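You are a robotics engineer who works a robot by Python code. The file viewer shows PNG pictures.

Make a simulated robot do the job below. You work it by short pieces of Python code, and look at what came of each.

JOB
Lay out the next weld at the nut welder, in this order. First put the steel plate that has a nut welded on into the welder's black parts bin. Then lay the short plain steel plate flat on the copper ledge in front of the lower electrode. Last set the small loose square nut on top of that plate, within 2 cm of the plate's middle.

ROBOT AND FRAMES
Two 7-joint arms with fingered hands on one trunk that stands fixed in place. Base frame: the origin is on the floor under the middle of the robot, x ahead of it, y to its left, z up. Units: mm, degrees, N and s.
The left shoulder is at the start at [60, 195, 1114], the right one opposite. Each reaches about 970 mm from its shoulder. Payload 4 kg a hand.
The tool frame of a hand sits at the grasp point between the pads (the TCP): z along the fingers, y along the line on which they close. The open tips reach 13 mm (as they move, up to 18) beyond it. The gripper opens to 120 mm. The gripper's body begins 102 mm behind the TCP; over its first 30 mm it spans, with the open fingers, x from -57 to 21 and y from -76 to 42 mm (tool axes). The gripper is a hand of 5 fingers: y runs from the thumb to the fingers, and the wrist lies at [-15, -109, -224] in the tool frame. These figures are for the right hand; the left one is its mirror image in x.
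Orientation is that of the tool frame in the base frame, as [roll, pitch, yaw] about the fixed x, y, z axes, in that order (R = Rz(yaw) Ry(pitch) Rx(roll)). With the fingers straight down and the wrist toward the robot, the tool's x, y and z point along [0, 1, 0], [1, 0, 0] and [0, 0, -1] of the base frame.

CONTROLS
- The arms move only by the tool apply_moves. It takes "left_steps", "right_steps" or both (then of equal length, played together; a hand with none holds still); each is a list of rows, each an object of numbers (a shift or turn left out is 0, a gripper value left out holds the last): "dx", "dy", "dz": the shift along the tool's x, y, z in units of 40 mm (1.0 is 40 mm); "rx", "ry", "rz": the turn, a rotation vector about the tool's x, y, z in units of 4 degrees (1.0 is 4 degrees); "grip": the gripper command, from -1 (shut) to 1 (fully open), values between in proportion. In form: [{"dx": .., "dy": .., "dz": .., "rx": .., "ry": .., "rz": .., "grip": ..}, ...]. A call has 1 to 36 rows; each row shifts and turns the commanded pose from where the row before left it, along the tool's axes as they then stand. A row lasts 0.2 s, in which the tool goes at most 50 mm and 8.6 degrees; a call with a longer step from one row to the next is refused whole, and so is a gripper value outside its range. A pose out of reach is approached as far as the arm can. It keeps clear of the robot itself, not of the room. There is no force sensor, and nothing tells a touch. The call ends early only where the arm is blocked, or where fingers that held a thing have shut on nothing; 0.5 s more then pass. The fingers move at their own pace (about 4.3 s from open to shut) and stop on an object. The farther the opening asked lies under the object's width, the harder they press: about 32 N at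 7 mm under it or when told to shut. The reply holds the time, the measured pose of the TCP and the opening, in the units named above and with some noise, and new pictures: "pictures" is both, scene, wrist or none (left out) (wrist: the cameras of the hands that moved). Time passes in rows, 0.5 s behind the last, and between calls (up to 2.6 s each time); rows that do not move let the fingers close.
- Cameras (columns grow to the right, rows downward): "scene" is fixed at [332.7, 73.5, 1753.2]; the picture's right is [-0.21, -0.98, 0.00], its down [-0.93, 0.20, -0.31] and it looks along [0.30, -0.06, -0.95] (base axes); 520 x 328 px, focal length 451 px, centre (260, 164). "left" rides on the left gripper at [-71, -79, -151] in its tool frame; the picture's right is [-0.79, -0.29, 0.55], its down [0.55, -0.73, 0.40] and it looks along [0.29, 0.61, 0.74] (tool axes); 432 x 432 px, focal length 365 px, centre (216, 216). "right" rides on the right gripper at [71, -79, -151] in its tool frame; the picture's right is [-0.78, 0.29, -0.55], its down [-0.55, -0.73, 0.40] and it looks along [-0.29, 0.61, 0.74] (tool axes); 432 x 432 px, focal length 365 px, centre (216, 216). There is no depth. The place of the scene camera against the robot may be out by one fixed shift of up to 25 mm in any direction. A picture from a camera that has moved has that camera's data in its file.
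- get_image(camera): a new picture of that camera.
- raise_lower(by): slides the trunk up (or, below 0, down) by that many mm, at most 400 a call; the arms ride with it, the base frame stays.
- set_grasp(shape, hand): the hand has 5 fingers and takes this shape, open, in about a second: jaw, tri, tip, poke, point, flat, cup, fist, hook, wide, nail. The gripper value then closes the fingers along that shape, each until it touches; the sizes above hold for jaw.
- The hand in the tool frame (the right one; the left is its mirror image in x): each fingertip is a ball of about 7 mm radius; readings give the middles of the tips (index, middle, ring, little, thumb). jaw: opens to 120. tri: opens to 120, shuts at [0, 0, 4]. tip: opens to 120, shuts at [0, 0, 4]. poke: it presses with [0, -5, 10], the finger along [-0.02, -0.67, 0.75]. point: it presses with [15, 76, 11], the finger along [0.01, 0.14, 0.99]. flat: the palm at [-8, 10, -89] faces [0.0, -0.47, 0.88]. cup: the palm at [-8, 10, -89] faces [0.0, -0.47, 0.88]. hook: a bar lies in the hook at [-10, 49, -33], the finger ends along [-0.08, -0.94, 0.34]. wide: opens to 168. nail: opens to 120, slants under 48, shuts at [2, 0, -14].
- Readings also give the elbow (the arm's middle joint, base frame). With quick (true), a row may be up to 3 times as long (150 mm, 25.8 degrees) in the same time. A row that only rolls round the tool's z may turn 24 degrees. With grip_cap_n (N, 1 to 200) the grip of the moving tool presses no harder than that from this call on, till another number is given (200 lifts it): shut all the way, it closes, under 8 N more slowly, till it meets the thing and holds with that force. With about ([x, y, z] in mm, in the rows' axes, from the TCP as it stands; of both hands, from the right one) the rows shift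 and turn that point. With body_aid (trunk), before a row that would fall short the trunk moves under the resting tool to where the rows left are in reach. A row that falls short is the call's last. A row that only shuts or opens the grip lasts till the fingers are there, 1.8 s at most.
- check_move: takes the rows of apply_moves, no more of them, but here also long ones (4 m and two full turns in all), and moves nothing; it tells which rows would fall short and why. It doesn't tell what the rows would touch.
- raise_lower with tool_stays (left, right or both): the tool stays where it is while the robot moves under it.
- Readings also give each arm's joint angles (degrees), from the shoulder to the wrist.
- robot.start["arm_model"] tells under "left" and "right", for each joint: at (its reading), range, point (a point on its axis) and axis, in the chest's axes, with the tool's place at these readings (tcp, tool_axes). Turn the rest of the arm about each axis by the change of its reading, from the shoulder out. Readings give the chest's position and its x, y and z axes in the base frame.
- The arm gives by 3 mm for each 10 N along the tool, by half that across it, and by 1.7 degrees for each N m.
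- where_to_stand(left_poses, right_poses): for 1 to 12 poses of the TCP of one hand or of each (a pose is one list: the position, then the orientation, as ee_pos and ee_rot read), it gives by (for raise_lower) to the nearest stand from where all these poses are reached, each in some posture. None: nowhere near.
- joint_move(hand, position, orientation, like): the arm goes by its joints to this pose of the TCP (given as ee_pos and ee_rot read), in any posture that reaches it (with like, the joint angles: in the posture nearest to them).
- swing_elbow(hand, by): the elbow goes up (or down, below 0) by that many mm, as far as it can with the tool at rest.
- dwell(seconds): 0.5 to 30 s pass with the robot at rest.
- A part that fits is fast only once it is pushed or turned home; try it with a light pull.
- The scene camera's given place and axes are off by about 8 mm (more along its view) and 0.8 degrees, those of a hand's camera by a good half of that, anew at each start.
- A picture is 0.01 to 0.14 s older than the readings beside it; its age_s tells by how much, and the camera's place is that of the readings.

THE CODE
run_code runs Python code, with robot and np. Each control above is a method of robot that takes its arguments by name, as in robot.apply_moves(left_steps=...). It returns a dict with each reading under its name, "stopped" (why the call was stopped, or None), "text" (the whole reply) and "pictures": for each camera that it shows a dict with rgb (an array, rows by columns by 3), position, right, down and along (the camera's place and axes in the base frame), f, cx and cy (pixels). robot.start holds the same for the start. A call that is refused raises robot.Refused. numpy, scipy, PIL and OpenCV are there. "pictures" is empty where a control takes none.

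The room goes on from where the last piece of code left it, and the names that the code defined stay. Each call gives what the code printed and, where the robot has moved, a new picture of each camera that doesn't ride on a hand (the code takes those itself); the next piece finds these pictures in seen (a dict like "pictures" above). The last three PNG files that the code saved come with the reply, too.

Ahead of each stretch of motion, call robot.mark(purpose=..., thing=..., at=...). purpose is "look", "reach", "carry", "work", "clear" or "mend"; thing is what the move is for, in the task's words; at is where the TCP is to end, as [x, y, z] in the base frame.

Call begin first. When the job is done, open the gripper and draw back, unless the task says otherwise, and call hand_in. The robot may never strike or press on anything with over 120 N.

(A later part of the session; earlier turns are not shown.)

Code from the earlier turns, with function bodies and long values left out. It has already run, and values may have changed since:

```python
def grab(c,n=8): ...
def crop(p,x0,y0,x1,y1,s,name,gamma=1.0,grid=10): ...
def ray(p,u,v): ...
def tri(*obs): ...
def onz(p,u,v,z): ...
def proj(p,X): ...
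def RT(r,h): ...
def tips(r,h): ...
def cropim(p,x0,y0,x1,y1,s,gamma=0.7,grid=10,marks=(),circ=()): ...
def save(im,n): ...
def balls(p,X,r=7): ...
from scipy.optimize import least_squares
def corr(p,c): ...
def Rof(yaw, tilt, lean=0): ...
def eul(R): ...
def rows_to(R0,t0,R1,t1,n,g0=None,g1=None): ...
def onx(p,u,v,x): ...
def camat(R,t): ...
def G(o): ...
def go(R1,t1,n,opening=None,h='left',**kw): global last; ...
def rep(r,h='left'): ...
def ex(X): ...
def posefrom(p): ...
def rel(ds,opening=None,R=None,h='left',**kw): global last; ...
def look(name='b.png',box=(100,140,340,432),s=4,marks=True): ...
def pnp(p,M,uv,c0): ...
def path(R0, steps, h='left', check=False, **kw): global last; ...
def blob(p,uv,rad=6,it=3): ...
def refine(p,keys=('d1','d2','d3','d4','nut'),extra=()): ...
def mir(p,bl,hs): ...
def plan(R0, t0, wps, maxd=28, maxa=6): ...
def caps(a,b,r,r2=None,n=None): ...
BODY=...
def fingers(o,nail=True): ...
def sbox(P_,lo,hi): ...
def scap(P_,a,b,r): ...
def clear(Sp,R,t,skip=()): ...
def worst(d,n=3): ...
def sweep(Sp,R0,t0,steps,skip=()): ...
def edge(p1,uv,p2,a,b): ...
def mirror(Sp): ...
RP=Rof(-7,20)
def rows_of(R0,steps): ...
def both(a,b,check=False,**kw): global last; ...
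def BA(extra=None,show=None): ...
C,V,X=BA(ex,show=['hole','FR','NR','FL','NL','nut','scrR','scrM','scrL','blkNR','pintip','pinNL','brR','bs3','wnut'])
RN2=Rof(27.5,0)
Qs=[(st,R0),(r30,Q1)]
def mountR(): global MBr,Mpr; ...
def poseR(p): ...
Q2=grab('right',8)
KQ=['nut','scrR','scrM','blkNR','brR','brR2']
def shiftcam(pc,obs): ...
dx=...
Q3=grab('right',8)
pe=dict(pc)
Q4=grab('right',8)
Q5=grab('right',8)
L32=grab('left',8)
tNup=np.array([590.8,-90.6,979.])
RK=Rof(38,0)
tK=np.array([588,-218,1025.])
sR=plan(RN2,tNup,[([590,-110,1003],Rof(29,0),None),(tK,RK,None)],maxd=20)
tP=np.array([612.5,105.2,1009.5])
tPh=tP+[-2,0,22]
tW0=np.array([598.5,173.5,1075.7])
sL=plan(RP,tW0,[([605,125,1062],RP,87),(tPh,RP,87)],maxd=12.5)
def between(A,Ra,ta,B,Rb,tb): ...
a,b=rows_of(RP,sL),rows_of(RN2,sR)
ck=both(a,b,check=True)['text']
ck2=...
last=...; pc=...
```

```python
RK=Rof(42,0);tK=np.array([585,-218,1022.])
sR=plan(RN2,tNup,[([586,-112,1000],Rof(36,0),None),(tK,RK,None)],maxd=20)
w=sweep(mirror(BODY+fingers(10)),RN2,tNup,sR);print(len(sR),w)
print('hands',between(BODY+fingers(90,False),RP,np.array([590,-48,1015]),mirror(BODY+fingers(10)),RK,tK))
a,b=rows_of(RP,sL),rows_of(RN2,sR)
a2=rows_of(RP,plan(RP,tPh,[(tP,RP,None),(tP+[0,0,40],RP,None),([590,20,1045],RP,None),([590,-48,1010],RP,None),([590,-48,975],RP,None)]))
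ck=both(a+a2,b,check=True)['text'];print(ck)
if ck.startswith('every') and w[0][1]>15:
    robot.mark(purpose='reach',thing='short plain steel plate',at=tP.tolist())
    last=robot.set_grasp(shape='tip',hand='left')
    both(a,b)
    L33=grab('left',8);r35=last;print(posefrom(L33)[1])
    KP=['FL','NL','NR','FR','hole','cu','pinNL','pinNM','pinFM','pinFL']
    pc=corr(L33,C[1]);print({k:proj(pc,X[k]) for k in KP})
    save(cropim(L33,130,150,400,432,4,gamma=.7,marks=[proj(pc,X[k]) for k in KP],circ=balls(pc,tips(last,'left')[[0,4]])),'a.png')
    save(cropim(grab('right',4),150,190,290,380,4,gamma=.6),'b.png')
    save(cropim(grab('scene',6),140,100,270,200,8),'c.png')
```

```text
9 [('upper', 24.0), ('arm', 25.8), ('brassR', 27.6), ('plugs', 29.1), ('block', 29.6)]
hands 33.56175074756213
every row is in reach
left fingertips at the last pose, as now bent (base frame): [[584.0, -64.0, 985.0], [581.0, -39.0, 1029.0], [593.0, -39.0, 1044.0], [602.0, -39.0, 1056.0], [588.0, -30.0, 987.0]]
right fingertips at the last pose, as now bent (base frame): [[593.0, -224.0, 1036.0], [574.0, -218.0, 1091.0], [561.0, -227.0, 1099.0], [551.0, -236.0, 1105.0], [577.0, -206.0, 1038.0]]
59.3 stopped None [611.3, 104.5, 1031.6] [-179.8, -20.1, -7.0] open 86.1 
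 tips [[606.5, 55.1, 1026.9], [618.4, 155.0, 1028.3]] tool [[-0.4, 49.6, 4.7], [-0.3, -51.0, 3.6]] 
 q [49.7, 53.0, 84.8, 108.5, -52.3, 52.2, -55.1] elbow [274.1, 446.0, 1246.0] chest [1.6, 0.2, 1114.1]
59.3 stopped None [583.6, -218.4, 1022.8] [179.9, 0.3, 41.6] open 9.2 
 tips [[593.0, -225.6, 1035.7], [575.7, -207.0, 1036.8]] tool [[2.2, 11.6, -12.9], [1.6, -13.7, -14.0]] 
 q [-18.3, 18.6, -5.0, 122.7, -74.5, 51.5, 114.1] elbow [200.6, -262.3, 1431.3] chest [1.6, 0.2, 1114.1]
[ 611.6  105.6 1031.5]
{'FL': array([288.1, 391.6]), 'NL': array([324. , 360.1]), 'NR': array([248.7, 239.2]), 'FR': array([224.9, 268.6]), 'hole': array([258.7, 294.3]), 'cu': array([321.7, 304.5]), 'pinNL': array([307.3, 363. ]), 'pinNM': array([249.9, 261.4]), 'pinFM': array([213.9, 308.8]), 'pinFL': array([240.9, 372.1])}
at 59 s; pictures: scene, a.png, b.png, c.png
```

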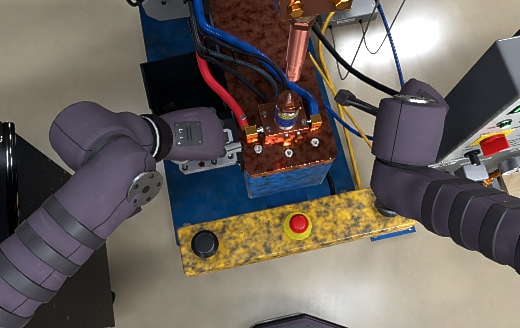

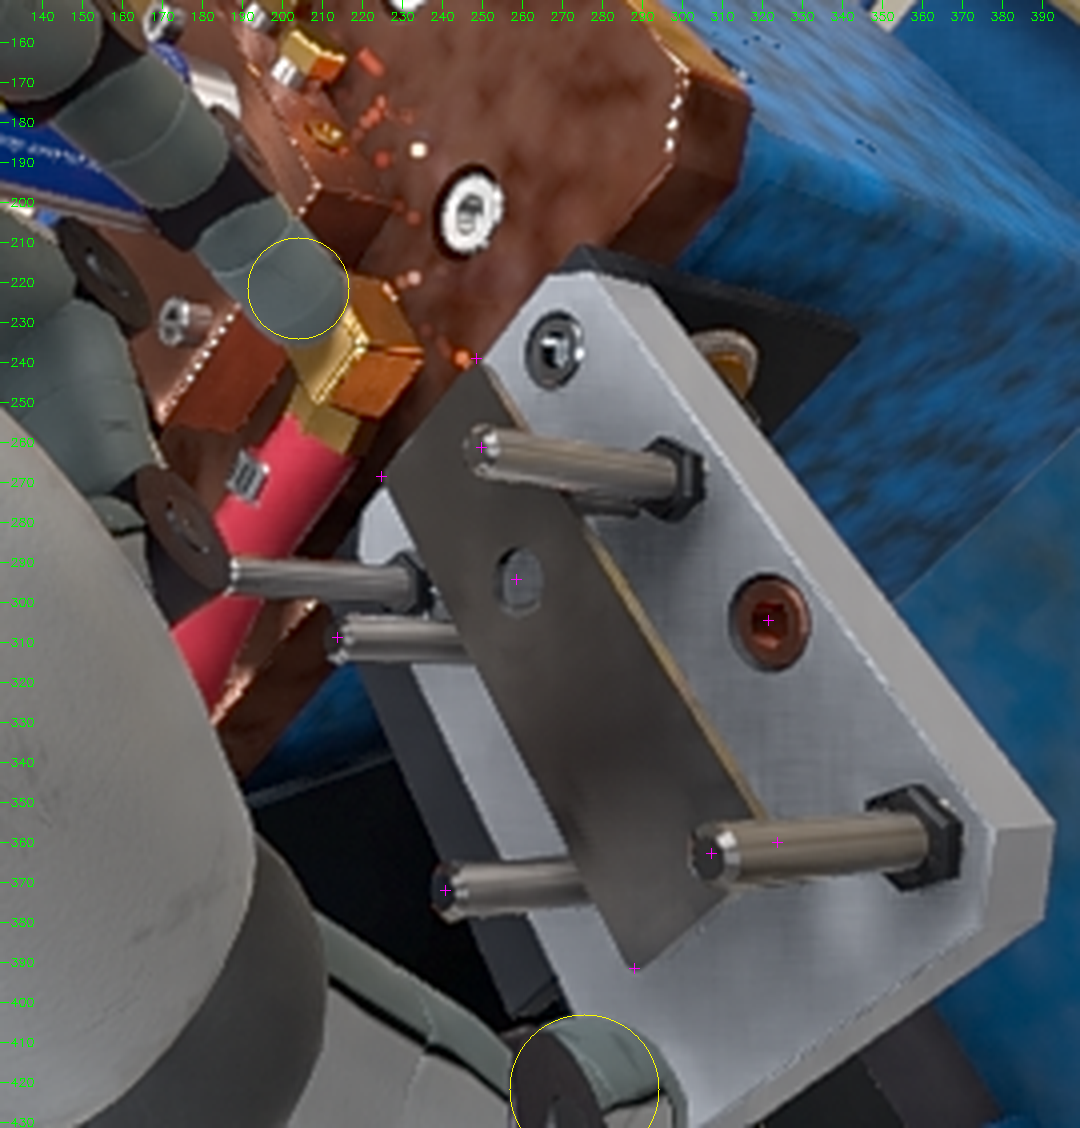

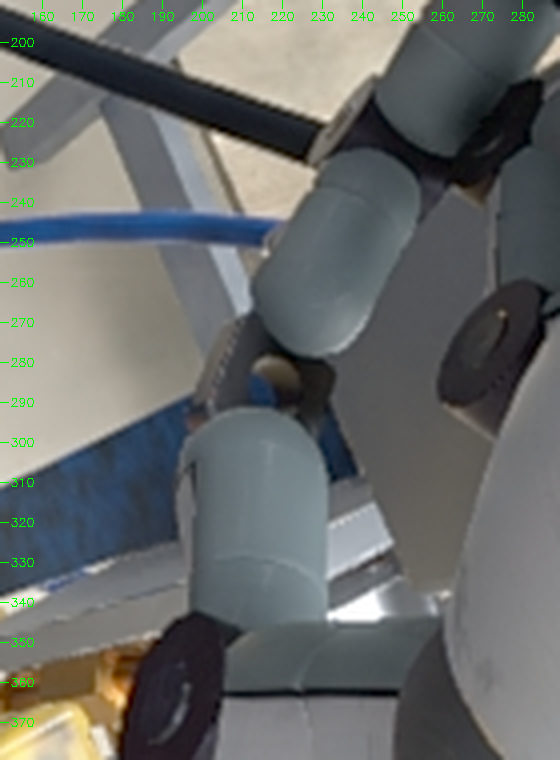

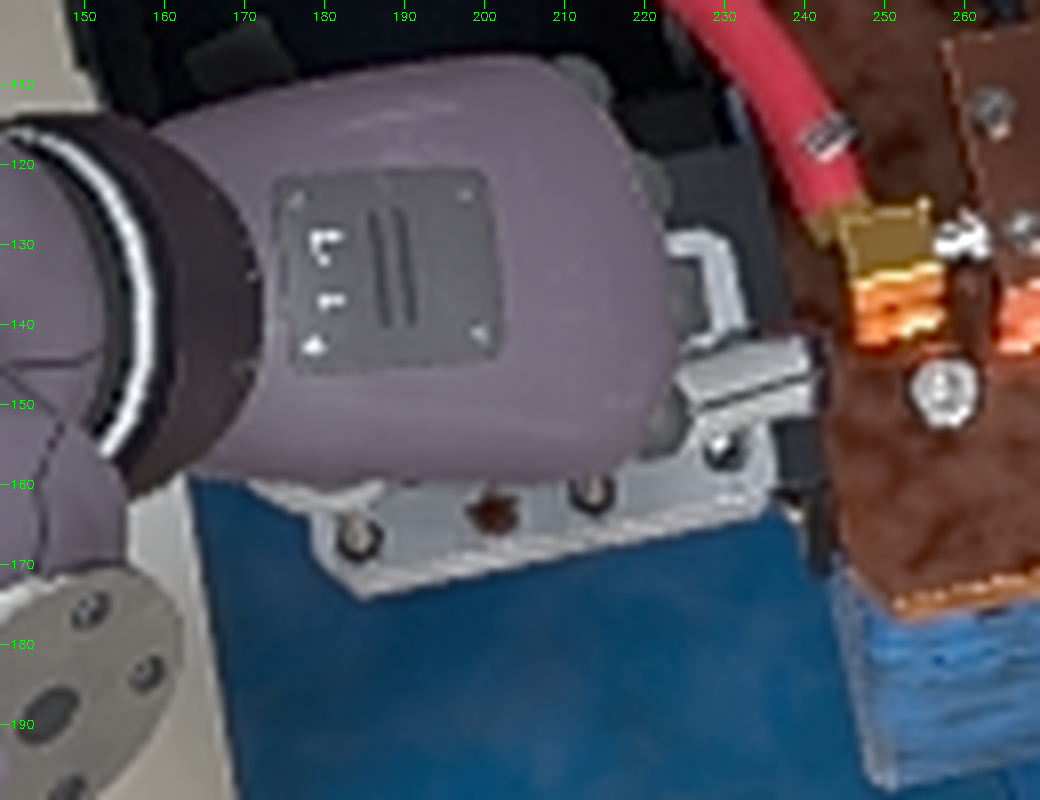

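```python
pc,dx=shiftcam(corr(L33,C[1]),[(X['hole'],(259.3,294.7)),(X['cu'],(321.8,305)),(X['FL'],(288,393)),(X['FR'],(225,269)),(X['NR'],(249.3,238.8))])
R_,t_=posefrom(corr(L33,dx));print(t_)
o,d=ray(pc,268,431);ot=R_.T@(o-t_);dt=R_.T@d;q=ot+dt*(-9.5-ot[0])/dt[0];print('thumb disc',q,R_@q+t_)
d=np.array([612.8,105,1009.0])-t_;print(d)
RP2=Rof(-6,20)
path(RP,[(d*.4,RP2,None),(d*.4,None,None),(d*.2,None,None)])
L34=grab('left',8);r36=last;print(posefrom(L34)[1])
pc=corr(L34,C[1]);print({k:proj(pc,X[k]) for k in KP})
save(cropim(L34,130,150,400,432,4,gamma=.7,marks=[proj(pc,X[k]) for k in KP],circ=balls(pc,tips(last,'left')[[0,4]])),'a.png')
save(cropim(grab('scene',6),140,100,270,200,8),'c.png')
```

```text
[ 611.9  105.1 1031. ]
thumb disc [ -9.5 -55.2 -24.9] [ 601.2  161.9 1051.3]
[  0.9  -0.1 -22. ]
60.4 stopped None [612.6, 103.9, 1009.0] [-179.9, -20.0, -5.9] open 86.1 
 tips [[608.8, 54.4, 1004.4], [618.8, 154.5, 1005.6]] tool [[-0.4, 49.6, 4.7], [-0.3, -51.0, 3.6]] 
 q [49.9, 53.4, 82.0, 110.1, -54.1, 49.0, -54.2] elbow [271.4, 448.4, 1244.3] chest [1.6, 0.2, 1114.1]
[ 613.   105.7 1007. ]
{'FL': array([248.9, 395.8]), 'NL': array([286.1, 362.4]), 'NR': array([216.1, 229.1]), 'FR': array([191.8, 260.8]), 'hole': array([223.6, 288.8]), 'cu': array([291. , 300.7]), 'pinNL': array([263.2, 366.1]), 'pinNM': array([211.2, 252.6]), 'pinFM': array([174.7, 304. ]), 'pinFL': array([197.6, 373.7])}
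at 60 s; pictures: scene, a.png, c.png
```

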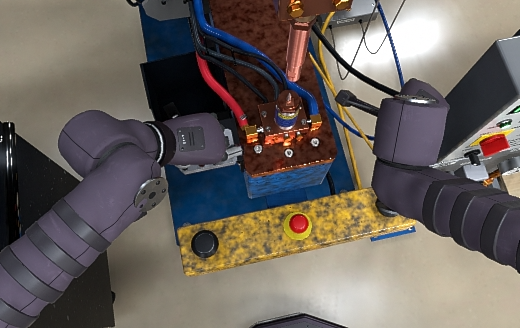

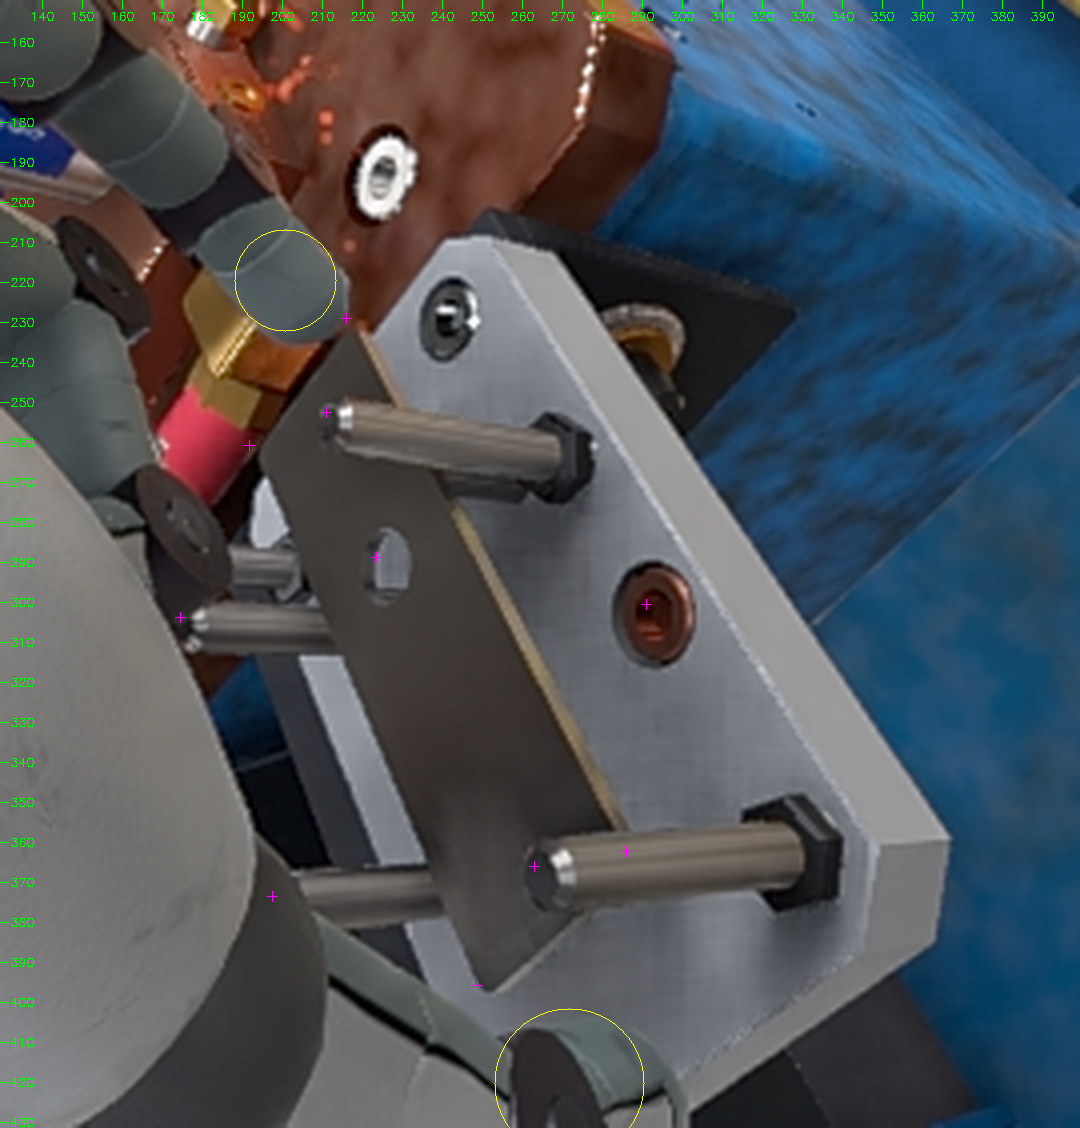

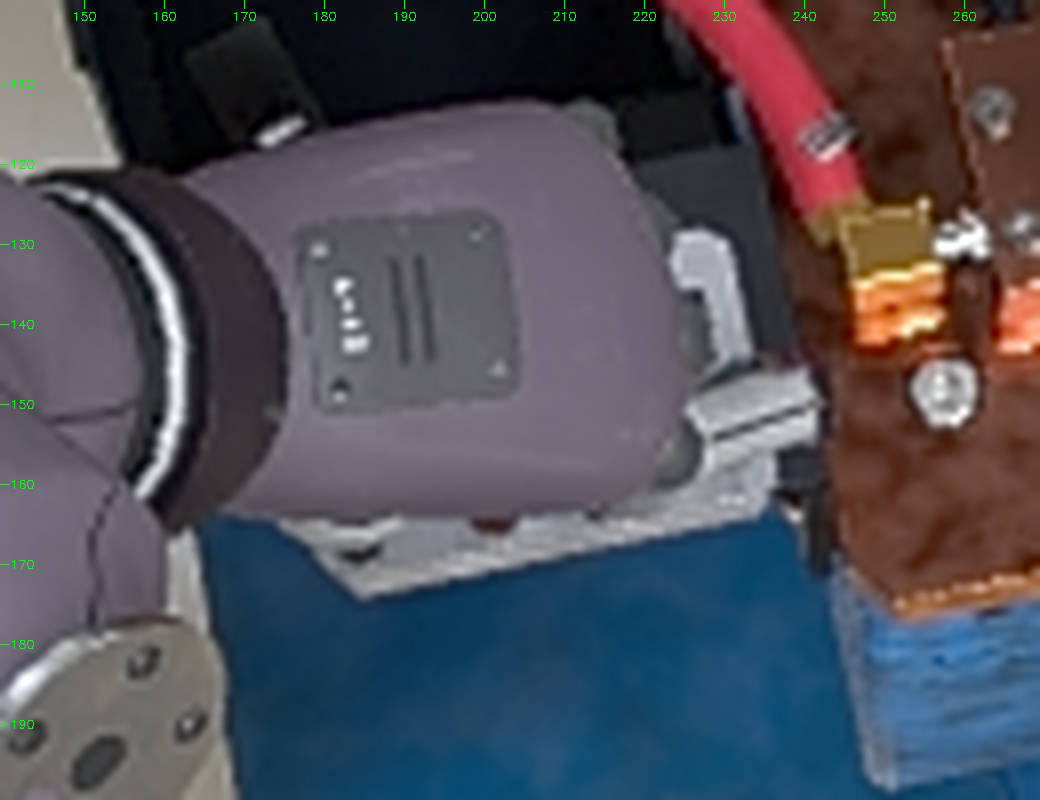

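```python
pc,dx=shiftcam(corr(L34,C[1]),[(X['hole'],(226,291)),(X['cu'],(292.8,303)),(X['FL'],(251,398.5)),(X['FR'],(193.5,263)),(X['NR'],(218.3,230.5))])
R_,t_=posefrom(corr(L34,dx));print(t_)
for uv,y in [((204,222),49.6),((281,425),-51)]:
    o,d=ray(pc,*uv);ot=R_.T@(o-t_);dt=R_.T@d;q=ot+dt*(-0.3-ot[0])/dt[0];print(q,R_@q+t_)
if abs(t_[2]-1009)<1.2 and abs(t_[0]-612.8)<1.2:
    rel([[0,0,0],[0,0,0]],opening=[62,62],R=RP2,grip_cap_n=9)
    L35=grab('left',8);r37=last
    save(cropim(L35,130,150,400,432,4,gamma=.7,marks=[proj(pc,X[k]) for k in KP]),'a.png')
```

```text
[ 612.9  104.6 1007.8]
[-0.3 50.4  4.5] [ 608.9   54.4 1003.4]
[ -0.3 -51.    7.3] [ 620.3  155.1 1000.9]
at 60 s; pictures: none, as the robot has not moved
```

```python
rel([[-.4,.3,1.5],[0,0,0],[0,0,0]],opening=[None,62,62],R=RP2,grip_cap_n=9)
L35=grab('left',8);r37=last;print(posefrom(L35)[1])
save(cropim(L35,130,150,400,432,4,gamma=.7),'a.png')
```

```text
62.3 stopped None [611.5, 104.9, 1013.0] [-179.7, -20.1, -6.0] open 67.7 
 tips [[608.9, 65.4, 1007.8], [618.2, 146.7, 1009.3]] tool [[-0.3, 39.6, 5.2], [0.9, -42.3, 4.5]] 
 q [49.8, 53.1, 82.2, 110.0, -54.0, 49.2, -54.1] elbow [274.0, 447.7, 1243.9] chest [1.3, 0.1, 1114.2]
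[ 612.8  105.3 1011. ]
at 62 s; pictures: scene, a.png
```

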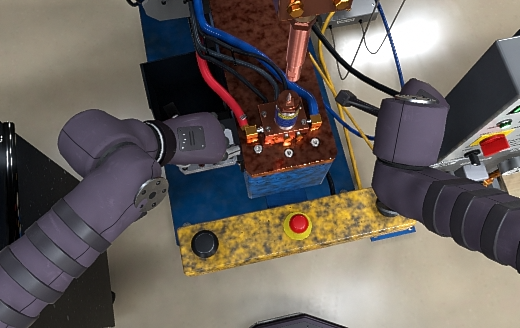

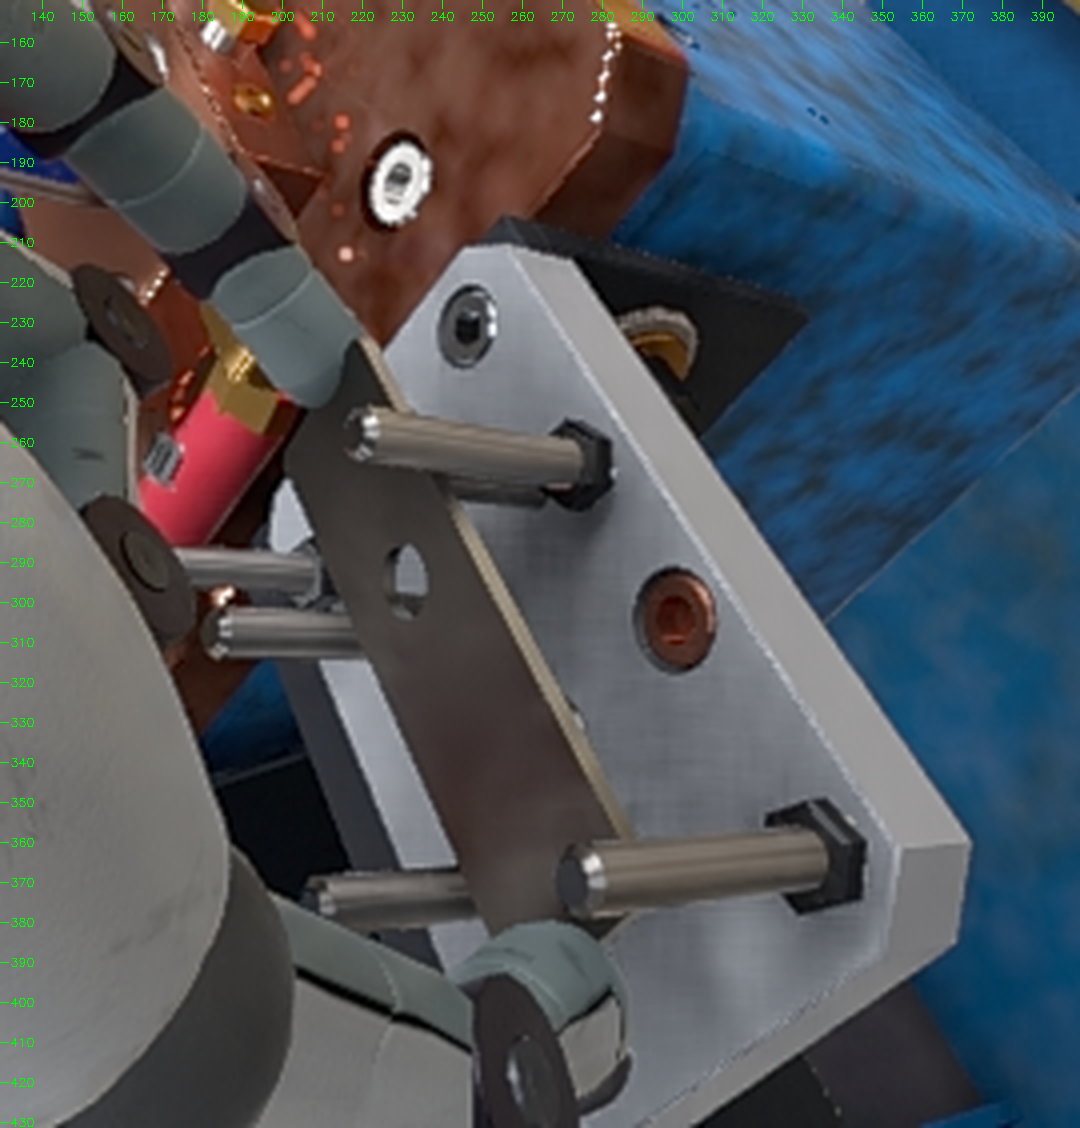

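```python
pc,dx=shiftcam(corr(L35,C[1]),[(X['cu'],(298.5,304.7)),(X['pinNL'],(272,369.5)),(X['pinNM'],(218.5,257))])
R_,t_=posefrom(corr(L35,dx));print(t_)
robot.mark(purpose='carry',thing='short plain steel plate',at=[590,-48,976])
rel([[0,0,5],[0,0,8],[0,0,9],[0,0,8]],R=RP2)
L36=grab('left',8);r38=last;print(posefrom(L36)[1])
save(np.hstack([cropim(p,160,190,330,432,4,gamma=.7) for p in (L35,L36)]),'a.png')
```

```text
[ 612.4  104.3 1011.1]
63.4 stopped stopped in row 4 (left hand): the held thing left the tool; the commanded pose is now the measured one [612.8, 104.9, 1034.2] [-179.9, -20.0, -6.0] open 60.3 
 tips [[610.7, 66.7, 1029.5], [617.9, 143.5, 1029.6]] tool [[0.2, 38.2, 5.0], [-0.6, -38.9, 4.7]] 
 q [49.6, 51.9, 84.3, 108.5, -51.8, 51.4, -54.3] elbow [271.9, 444.7, 1250.8] chest [1.5, 0.2, 1114.1]
[ 612.8  106.7 1034.4]
at 63 s; pictures: scene, a.png
```

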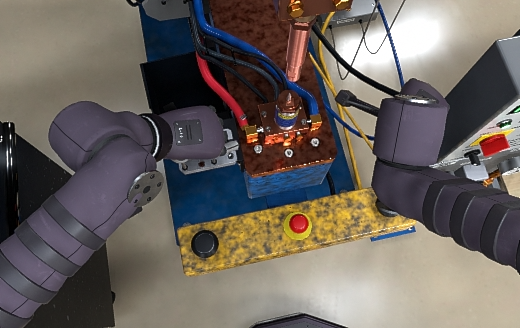

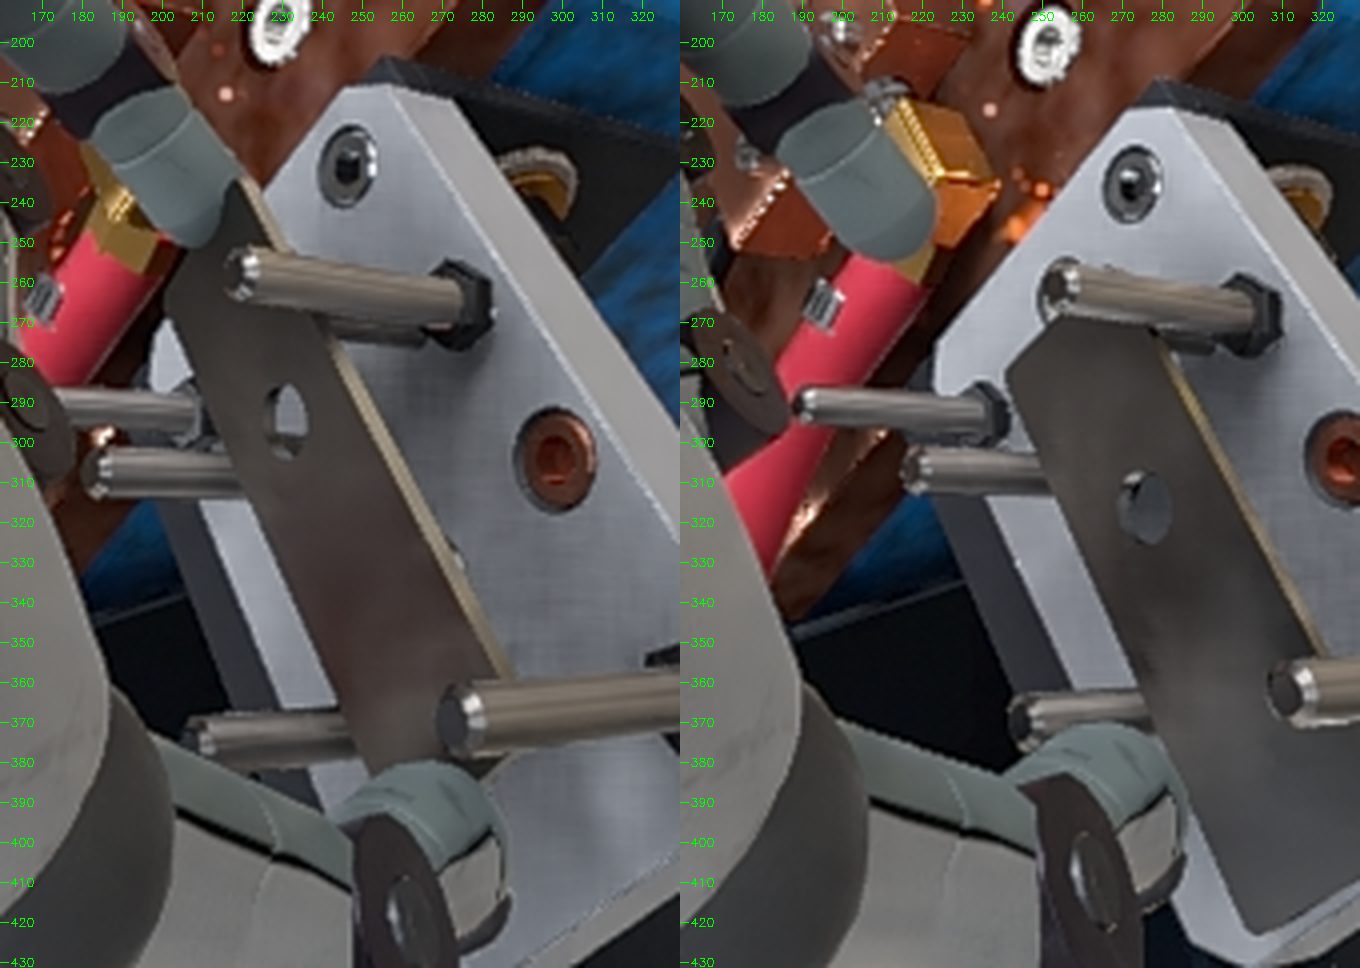

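```python
L37=grab('left',10);print(np.abs(L37['rgb']-L36['rgb']).mean(),posefrom(L37)[1])
pc=corr(L37,C[1]);print({k:proj(pc,X[k]) for k in KP})
save(cropim(L37,190,215,400,432,5,gamma=.7),'a.png')
save(cropim(grab('scene',6),140,90,270,200,8),'c.png')
```

```text
0.5673120820473252 [ 612.8  106.7 1034.4]
{'FL': array([291.8, 387.4]), 'NL': array([328. , 357.1]), 'NR': array([253.8, 236.3]), 'FR': array([229.7, 265.1]), 'hole': array([263.4, 291.1]), 'cu': array([325.8, 302. ]), 'pinNL': array([311.9, 359.9]), 'pinNM': array([255.4, 258.7]), 'pinFM': array([218.9, 304.9]), 'pinFL': array([245.4, 367.6])}
at 63 s; pictures: a.png, c.png
```

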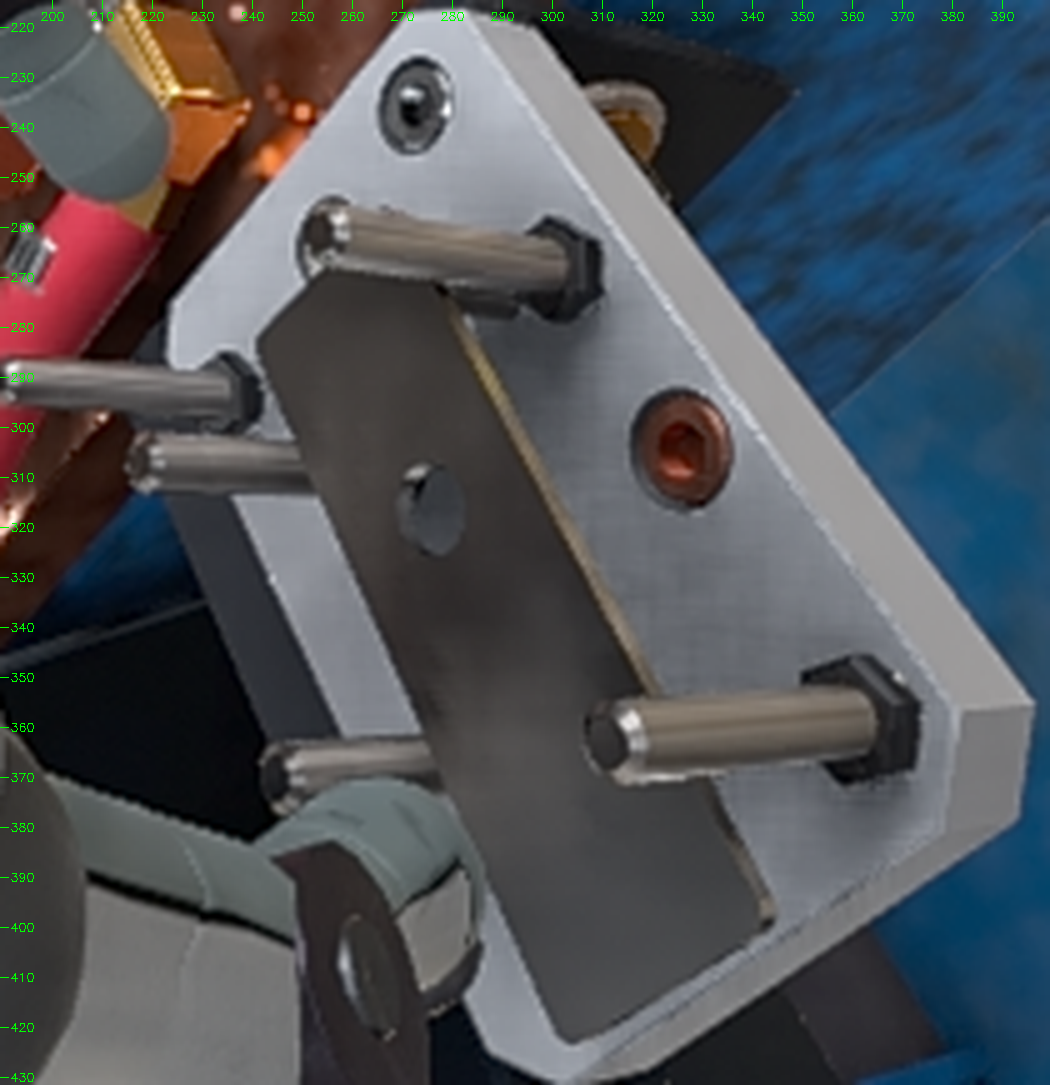

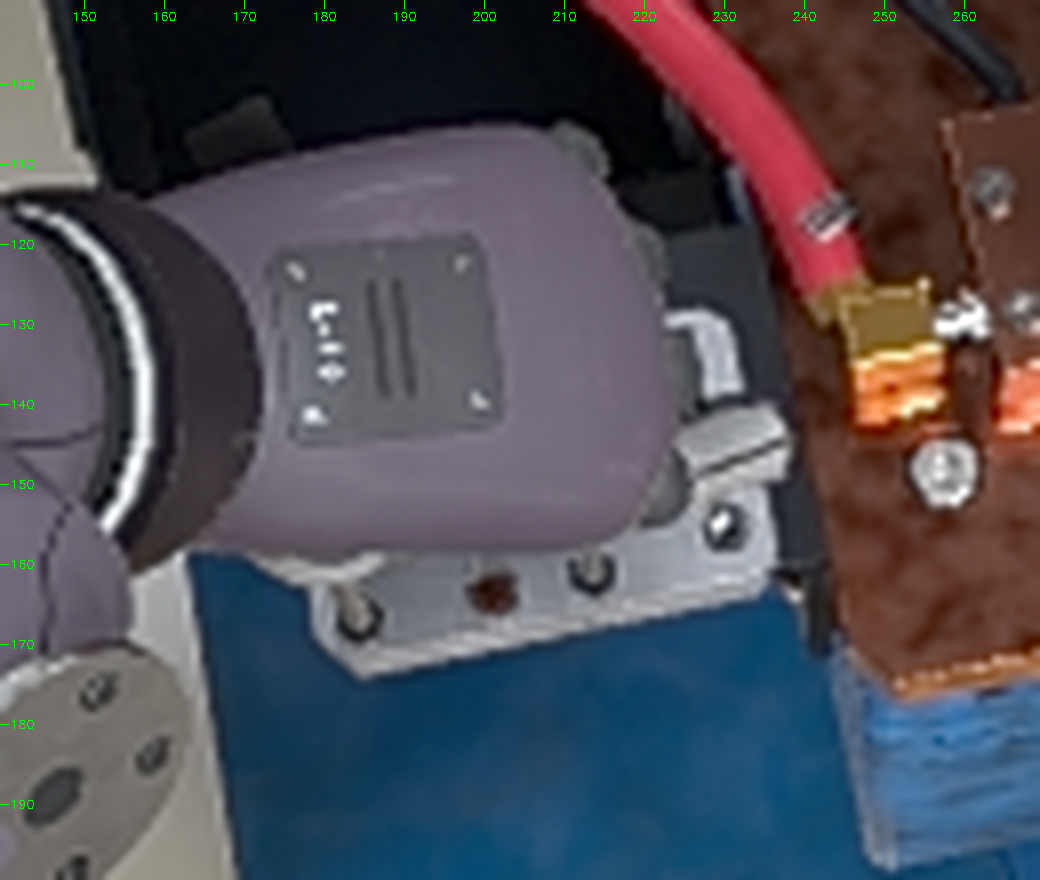

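```python
pc,dx=shiftcam(corr(L37,C[1]),[(X['cu'],(326,304.3)),(X['pinNL'],(310.3,361.7)),(X['pinNM'],(253.7,260.7)),(X['pinFM'],(217.7,307.3)),(X['pinFL'],(244.7,370.3))])
R_,t_=posefrom(corr(L37,dx));print(t_,dx)
uvs=[(302.5,424.5),(343,399),(240,283),(275.7,316.3)]
Wn=np.array([onz(pc,*uv,1004.5) for uv in uvs]);print(Wn,np.linalg.norm(Wn[0]-Wn[1]),np.linalg.norm(Wn[0]-Wn[2]))
print('near edge',onz(pc,277,273,1004.5),onz(pc,318.5,353,1004.5))
MP=[X['FL'],X['NL'],X['FR'],X['hole']];c0=np.array([614,105,1004.5])
x,e=pnp(pc,MP,uvs,c0);print(x[:3],np.degrees(x[3:]),e)
# the gripped state
pg=shiftcam(corr(L35,C[1]),[(X['cu'],(298.5,304.7)),(X['pinNL'],(272,369.5)),(X['pinNM'],(218.5,257)),(X['pinFM'],(182.5,307.5)),(X['pinFL'],(207.5,376))])
Rg,tg_=posefrom(corr(L35,pg[1]));print(tg_)
for uv in [(208.5,238.5),(266,400)]:
    o,d=ray(pg[0],*uv);ot=Rg.T@(o-tg_);dt=Rg.T@d;q=ot+dt*(0-ot[0])/dt[0];print(q,Rg@q+tg_)
print([onz(pg[0],*uv,1004.5) for uv in [(218.5,233.5),(199,265.5),(230.7,294.5)]])
```

```text
[ 612.  106. 1034.] [ 0.7 -0.5  0.2  0.1 -0.   0.1]
[[ 628.8  155.6 1004.5]
 [ 604.3  156.8 1004.5]
 [ 624.8   81.7 1004.5]
 [ 614.   111.2 1004.5]] 24.519892207499776 73.96858172637637
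near edge [ 600.5   95.1 1004.5] [ 603.3  137.5 1004.5]
[-0.2 14.7  0.7] [ 0.4  1.  -3.6] 0.41376166650002233
[ 612.2  104.6 1011.7]
[ 0.  38.6  3.4] [ 609.3   66.1 1008.3]
[  0.  -41.9   2.8] [ 617.5  146.3 1009.3]
[array([ 604.9,   66. , 1004.5]), array([ 627.1,   68.6, 1004.5]), array([ 615.2,   97.5, 1004.5])]
at 63 s; pictures: none, as the robot has not moved
```

```python
RP3=Rof(-4,20)
tg=np.array([613.2,119.0,1007.9]);d=tg-t_;print(d)
robot.mark(purpose='mend',thing='short plain steel plate',at=tg.tolist())
dh=d*[1,1,0];dz=d*[0,0,1]
path(RP2,[(dh*.3,RP3,87),(dh*.4+dz*.1,None,87),(dh*.3+dz*.2,None,87),(dz*.3,None,87),(dz*.25,None,87),(dz*.15,None,87)])
L38=grab('left',8);r39=last;print(posefrom(L38)[1])
pc=corr(L38,C[1]);print({k:proj(pc,X[k]) for k in KP[5:]})
save(cropim(L38,130,150,400,432,4,gamma=.7,marks=[proj(pc,X[k]) for k in KP[5:]]+list(proj(pc,Wn))),'a.png')
```

```text
[  1.2  13.  -26.1]
65.3 stopped None [613.8, 117.9, 1008.5] [-179.8, -19.9, -4.0] open 88.5 
 tips [[611.6, 67.3, 1003.4], [618.9, 170.0, 1005.5]] tool [[-0.5, 50.6, 5.1], [0.3, -52.3, 3.5]] 
 q [51.4, 52.0, 81.7, 110.6, -53.5, 47.7, -53.8] elbow [262.5, 451.3, 1248.2] chest [1.5, 0.2, 1114.1]
[ 613.9  119.5 1008.1]
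{'cu': array([280.4, 276.9]), 'pinNL': array([249.3, 331.9]), 'pinNM': array([205.5, 228.9]), 'pinFM': array([170.3, 277.7]), 'pinFL': array([189.7, 341.3])}
at 65 s; pictures: scene, a.png
```

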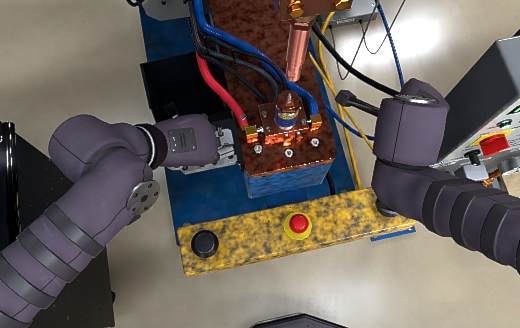

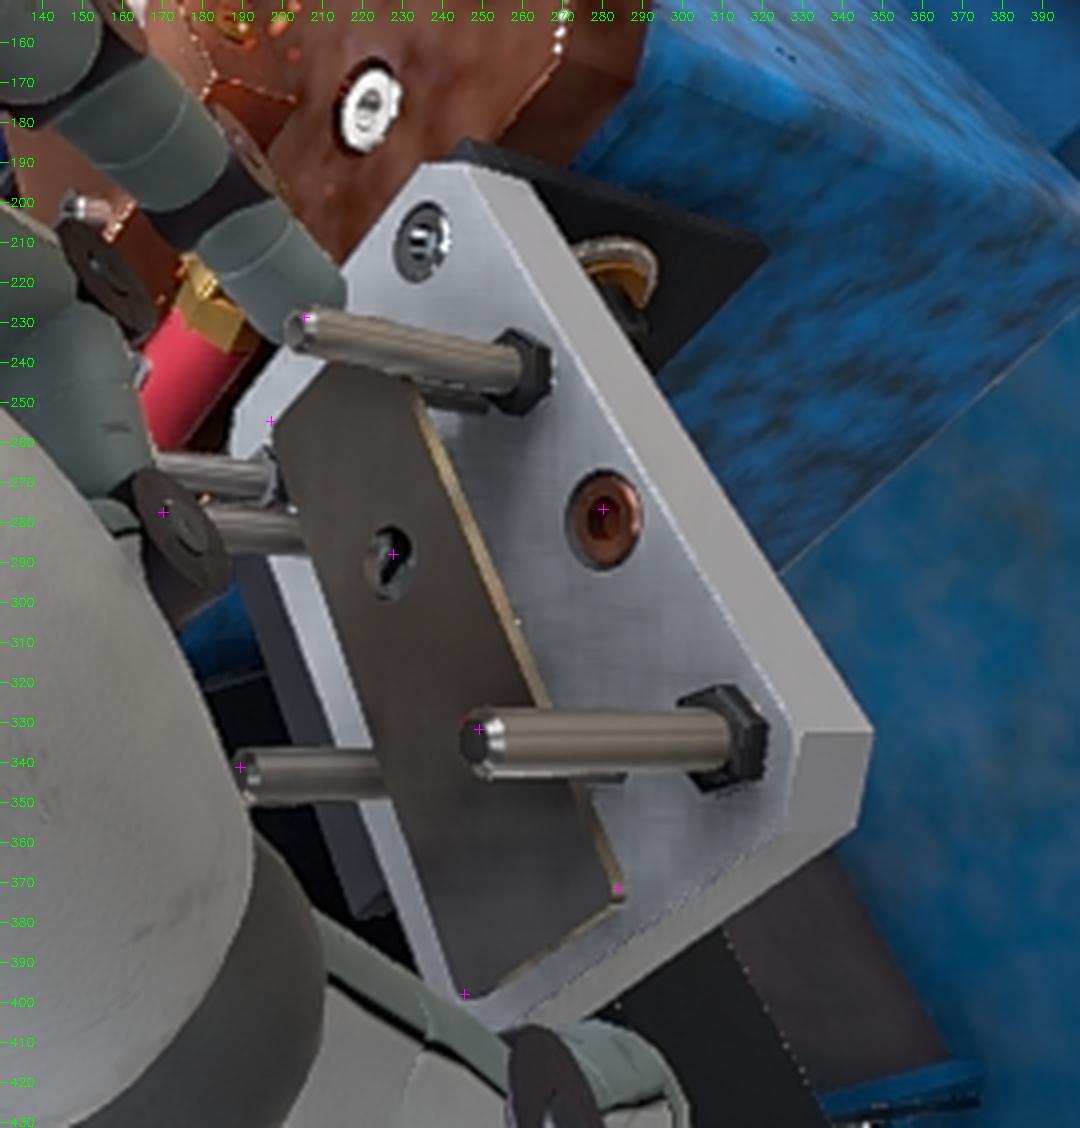

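```python
pc,dx=shiftcam(corr(L38,C[1]),[(X['cu'],(280.5,279.3)),(X['pinNL'],(248,335.5)),(X['pinNM'],(203.5,232)),(Wn[3],(227,290)),(Wn[0],(245,401.5)),(Wn[2],(197,256.5))])
R_,t_=posefrom(corr(L38,dx));print(t_)
dz=float(np.clip(1007.3-t_[2],-1.2,0))
rel([[0,0,dz],[0,0,0],[0,0,0]],opening=[None,62,62],R=RP3,grip_cap_n=7)
L39=grab('left',8);r40=last;print(posefrom(L39)[1])
save(cropim(L39,130,150,400,432,4,gamma=.7),'a.png')
```

```text
[ 613.3  118.4 1007.5]
66.9 stopped None [613.9, 117.9, 1008.8] [-179.8, -19.9, -4.0] open 70.0 
 tips [[612.4, 76.2, 1004.3], [618.8, 161.5, 1005.6]] tool [[-0.2, 41.7, 4.6], [0.6, -43.8, 3.8]] 
 q [51.4, 51.9, 81.7, 110.5, -53.5, 47.7, -53.8] elbow [262.5, 451.3, 1248.2] chest [1.6, 0.2, 1114.1]
[ 614.   119.5 1008.2]
at 67 s; pictures: scene, a.png
```

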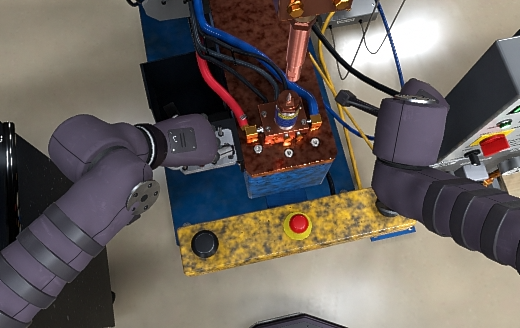

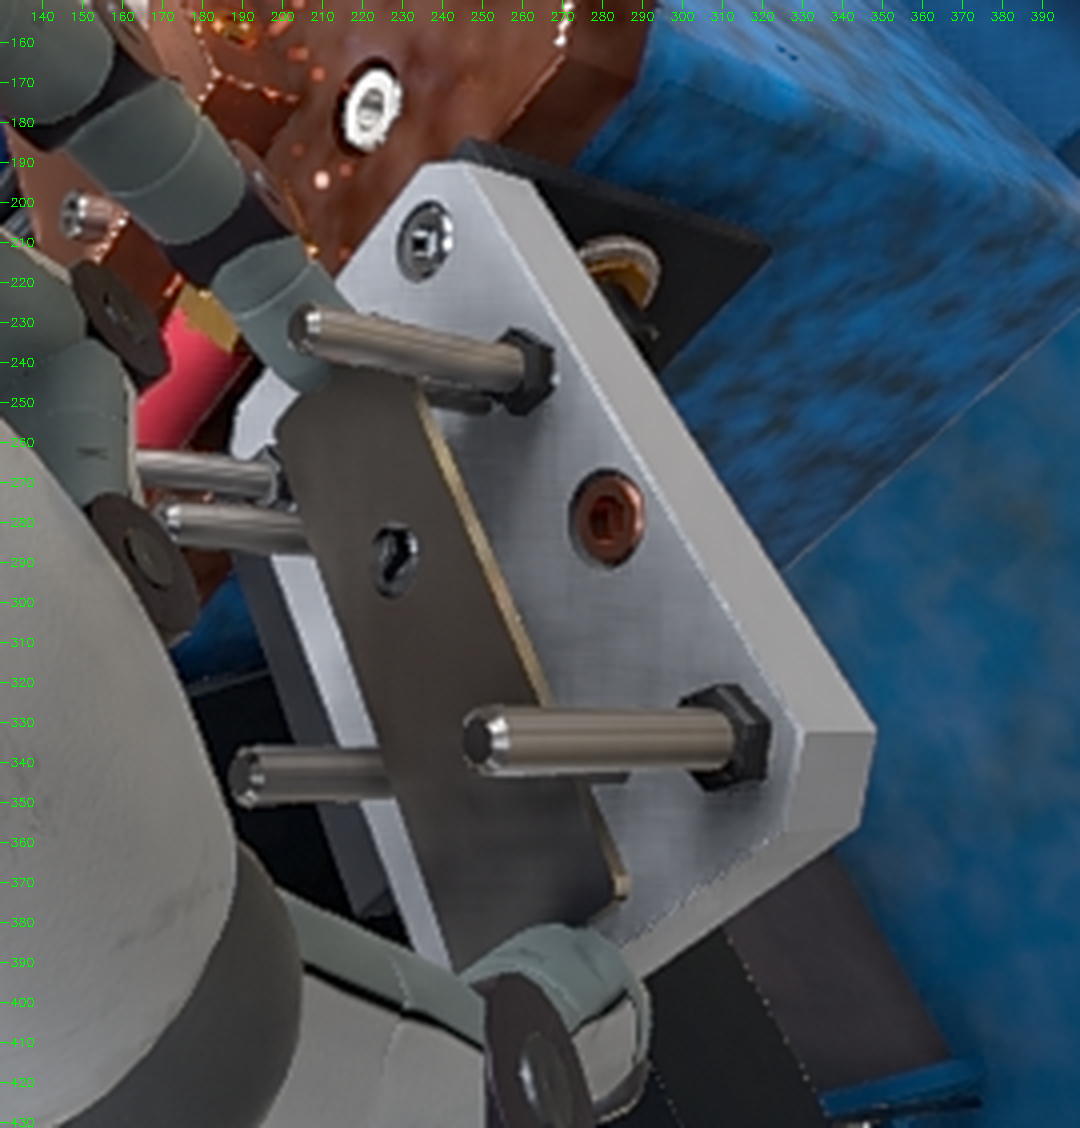

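```python
RP4=Rof(-1,20)
robot.mark(purpose='carry',thing='short plain steel plate',at=[589,-48,976])
path(RP3,[([0,0,3],Rof(-2.5,20),None),([-.2,0,5],RP4,None),([-.2,0,7],None,None),([-.2,0,7],None,None),([0,0,8],None,None)])
L40=grab('left',8);r41=last;print(posefrom(L40)[1])
save(cropim(L40,130,150,400,432,4,gamma=.7),'a.png')
```

```text
68.5 stopped None [611.8, 117.3, 1038.2] [180.0, -19.9, -1.1] open 69.8 
 tips [[612.7, 76.2, 1034.0], [614.5, 161.1, 1034.8]] tool [[0.2, 41.1, 4.5], [0.6, -43.8, 3.8]] 
 q [51.3, 48.7, 83.4, 110.1, -51.7, 48.1, -50.6] elbow [256.5, 445.9, 1265.8] chest [1.5, 0.2, 1114.1]
[ 612.2  119.2 1038.2]
at 68 s; pictures: scene, a.png
```

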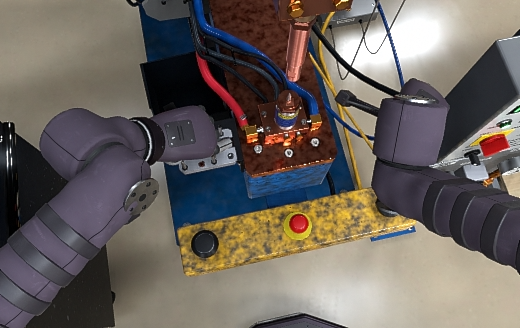

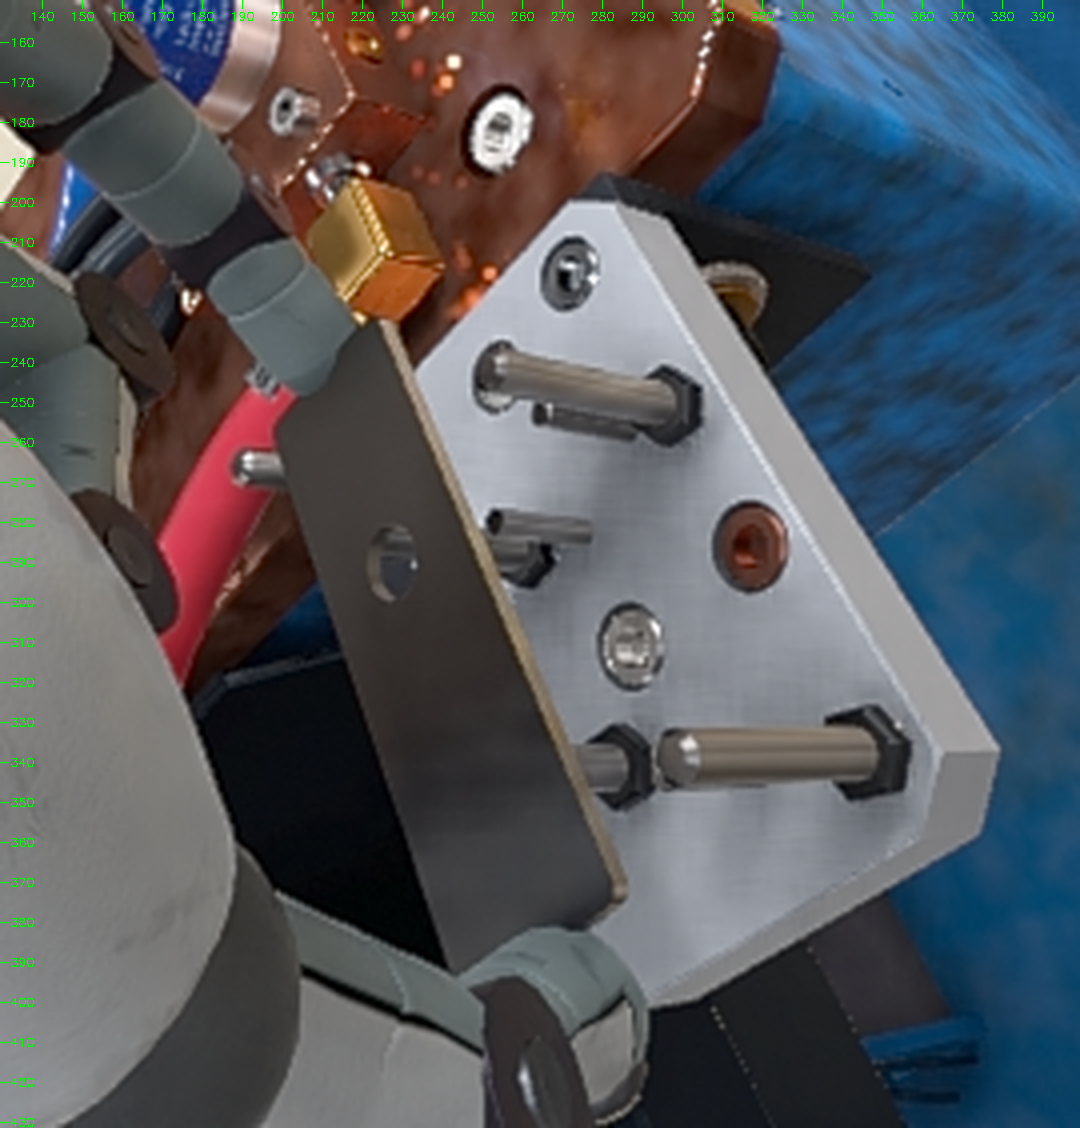

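```python
t0=np.array([612.2,118.2,1037.7]);tD=np.array([588.5,-49,982.])
PL2=[[*(RP4.T@np.array([x,y,-4])),1.5] for x in (-10,1.4,13) for y in np.linspace(-35,35,12)]
s_=plan(RP4,t0,[([611,100,1048],RP4,None),([598,25,1044],RP4,None),([589,-40,1008],RP4,None),(tD,RP4,None)],maxd=18)
w=sweep(BODY+fingers(70,False)+PL2,RP4,t0,s_);print(len(s_),w,worst(clear(BODY+fingers(84,False),RP4,tD-[0,0,6]),4))
ck=path(RP4,s_,check=True)['text'];print(ck)
if w[0][1]>2 and ck.startswith('every'):
    path(RP4,s_)
    L41=grab('left',8);r42=last;print(posefrom(L41)[1])
    pc=corr(L41,C[1]);KD=['d1','d2','d3','d4','bl1','blkNL','blkNR','scrR','scrL','plug0'];print({k:proj(pc,X[k]) for k in KD})
    save(cropim(L41,110,150,380,432,4,gamma=.7,marks=[proj(pc,X[k]) for k in KD]),'a.png')
    save(cropim(grab('scene',6),215,70,355,190,7),'c.png')
```

```text
13 [('arm', 5.4), ('elec', 7.1), ('pinNM', 8.8), ('plugs', 12.0), ('pinNL', 13.5)] [('arm', -0.6), ('elec', 7.9), ('shelf', 25.6), ('plugs', 25.7)]
every row is in reach
left fingertips at the last pose, as now bent (base frame): [[591.0, -89.0, 977.0], [573.0, -43.0, 1051.0], [585.0, -43.0, 1064.0], [597.0, -42.0, 1073.0], [592.0, -5.0, 978.0]]
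72.3 stopped None [588.4, -48.3, 982.2] [-179.8, -20.2, -1.1] open 69.8 
 tips [[589.4, -89.4, 977.9], [591.1, -4.5, 979.0]] tool [[0.2, 41.1, 4.5], [0.6, -43.8, 3.8]] 
 q [26.0, 49.1, 62.0, 116.0, -71.8, 30.4, -21.6] elbow [323.1, 355.2, 1288.5] chest [2.9, 0.5, 1113.6]
[589.2 -48.2 982.3]
{'d1': array([321.7, 282.9]), 'd2': array([311.8, 203.4]), 'd3': array([337.2, 301. ]), 'd4': array([290.9, 220. ]), 'bl1': array([285.5, 206.4]), 'blkNL': array([208.2, 432.8]), 'blkNR': array([166.3, 277.5]), 'scrR': array([210.8, 247.2]), 'scrL': array([276.6, 456.7]), 'plug0': array([214.9, 385.8])}
at 72 s; pictures: scene, a.png, c.png
```

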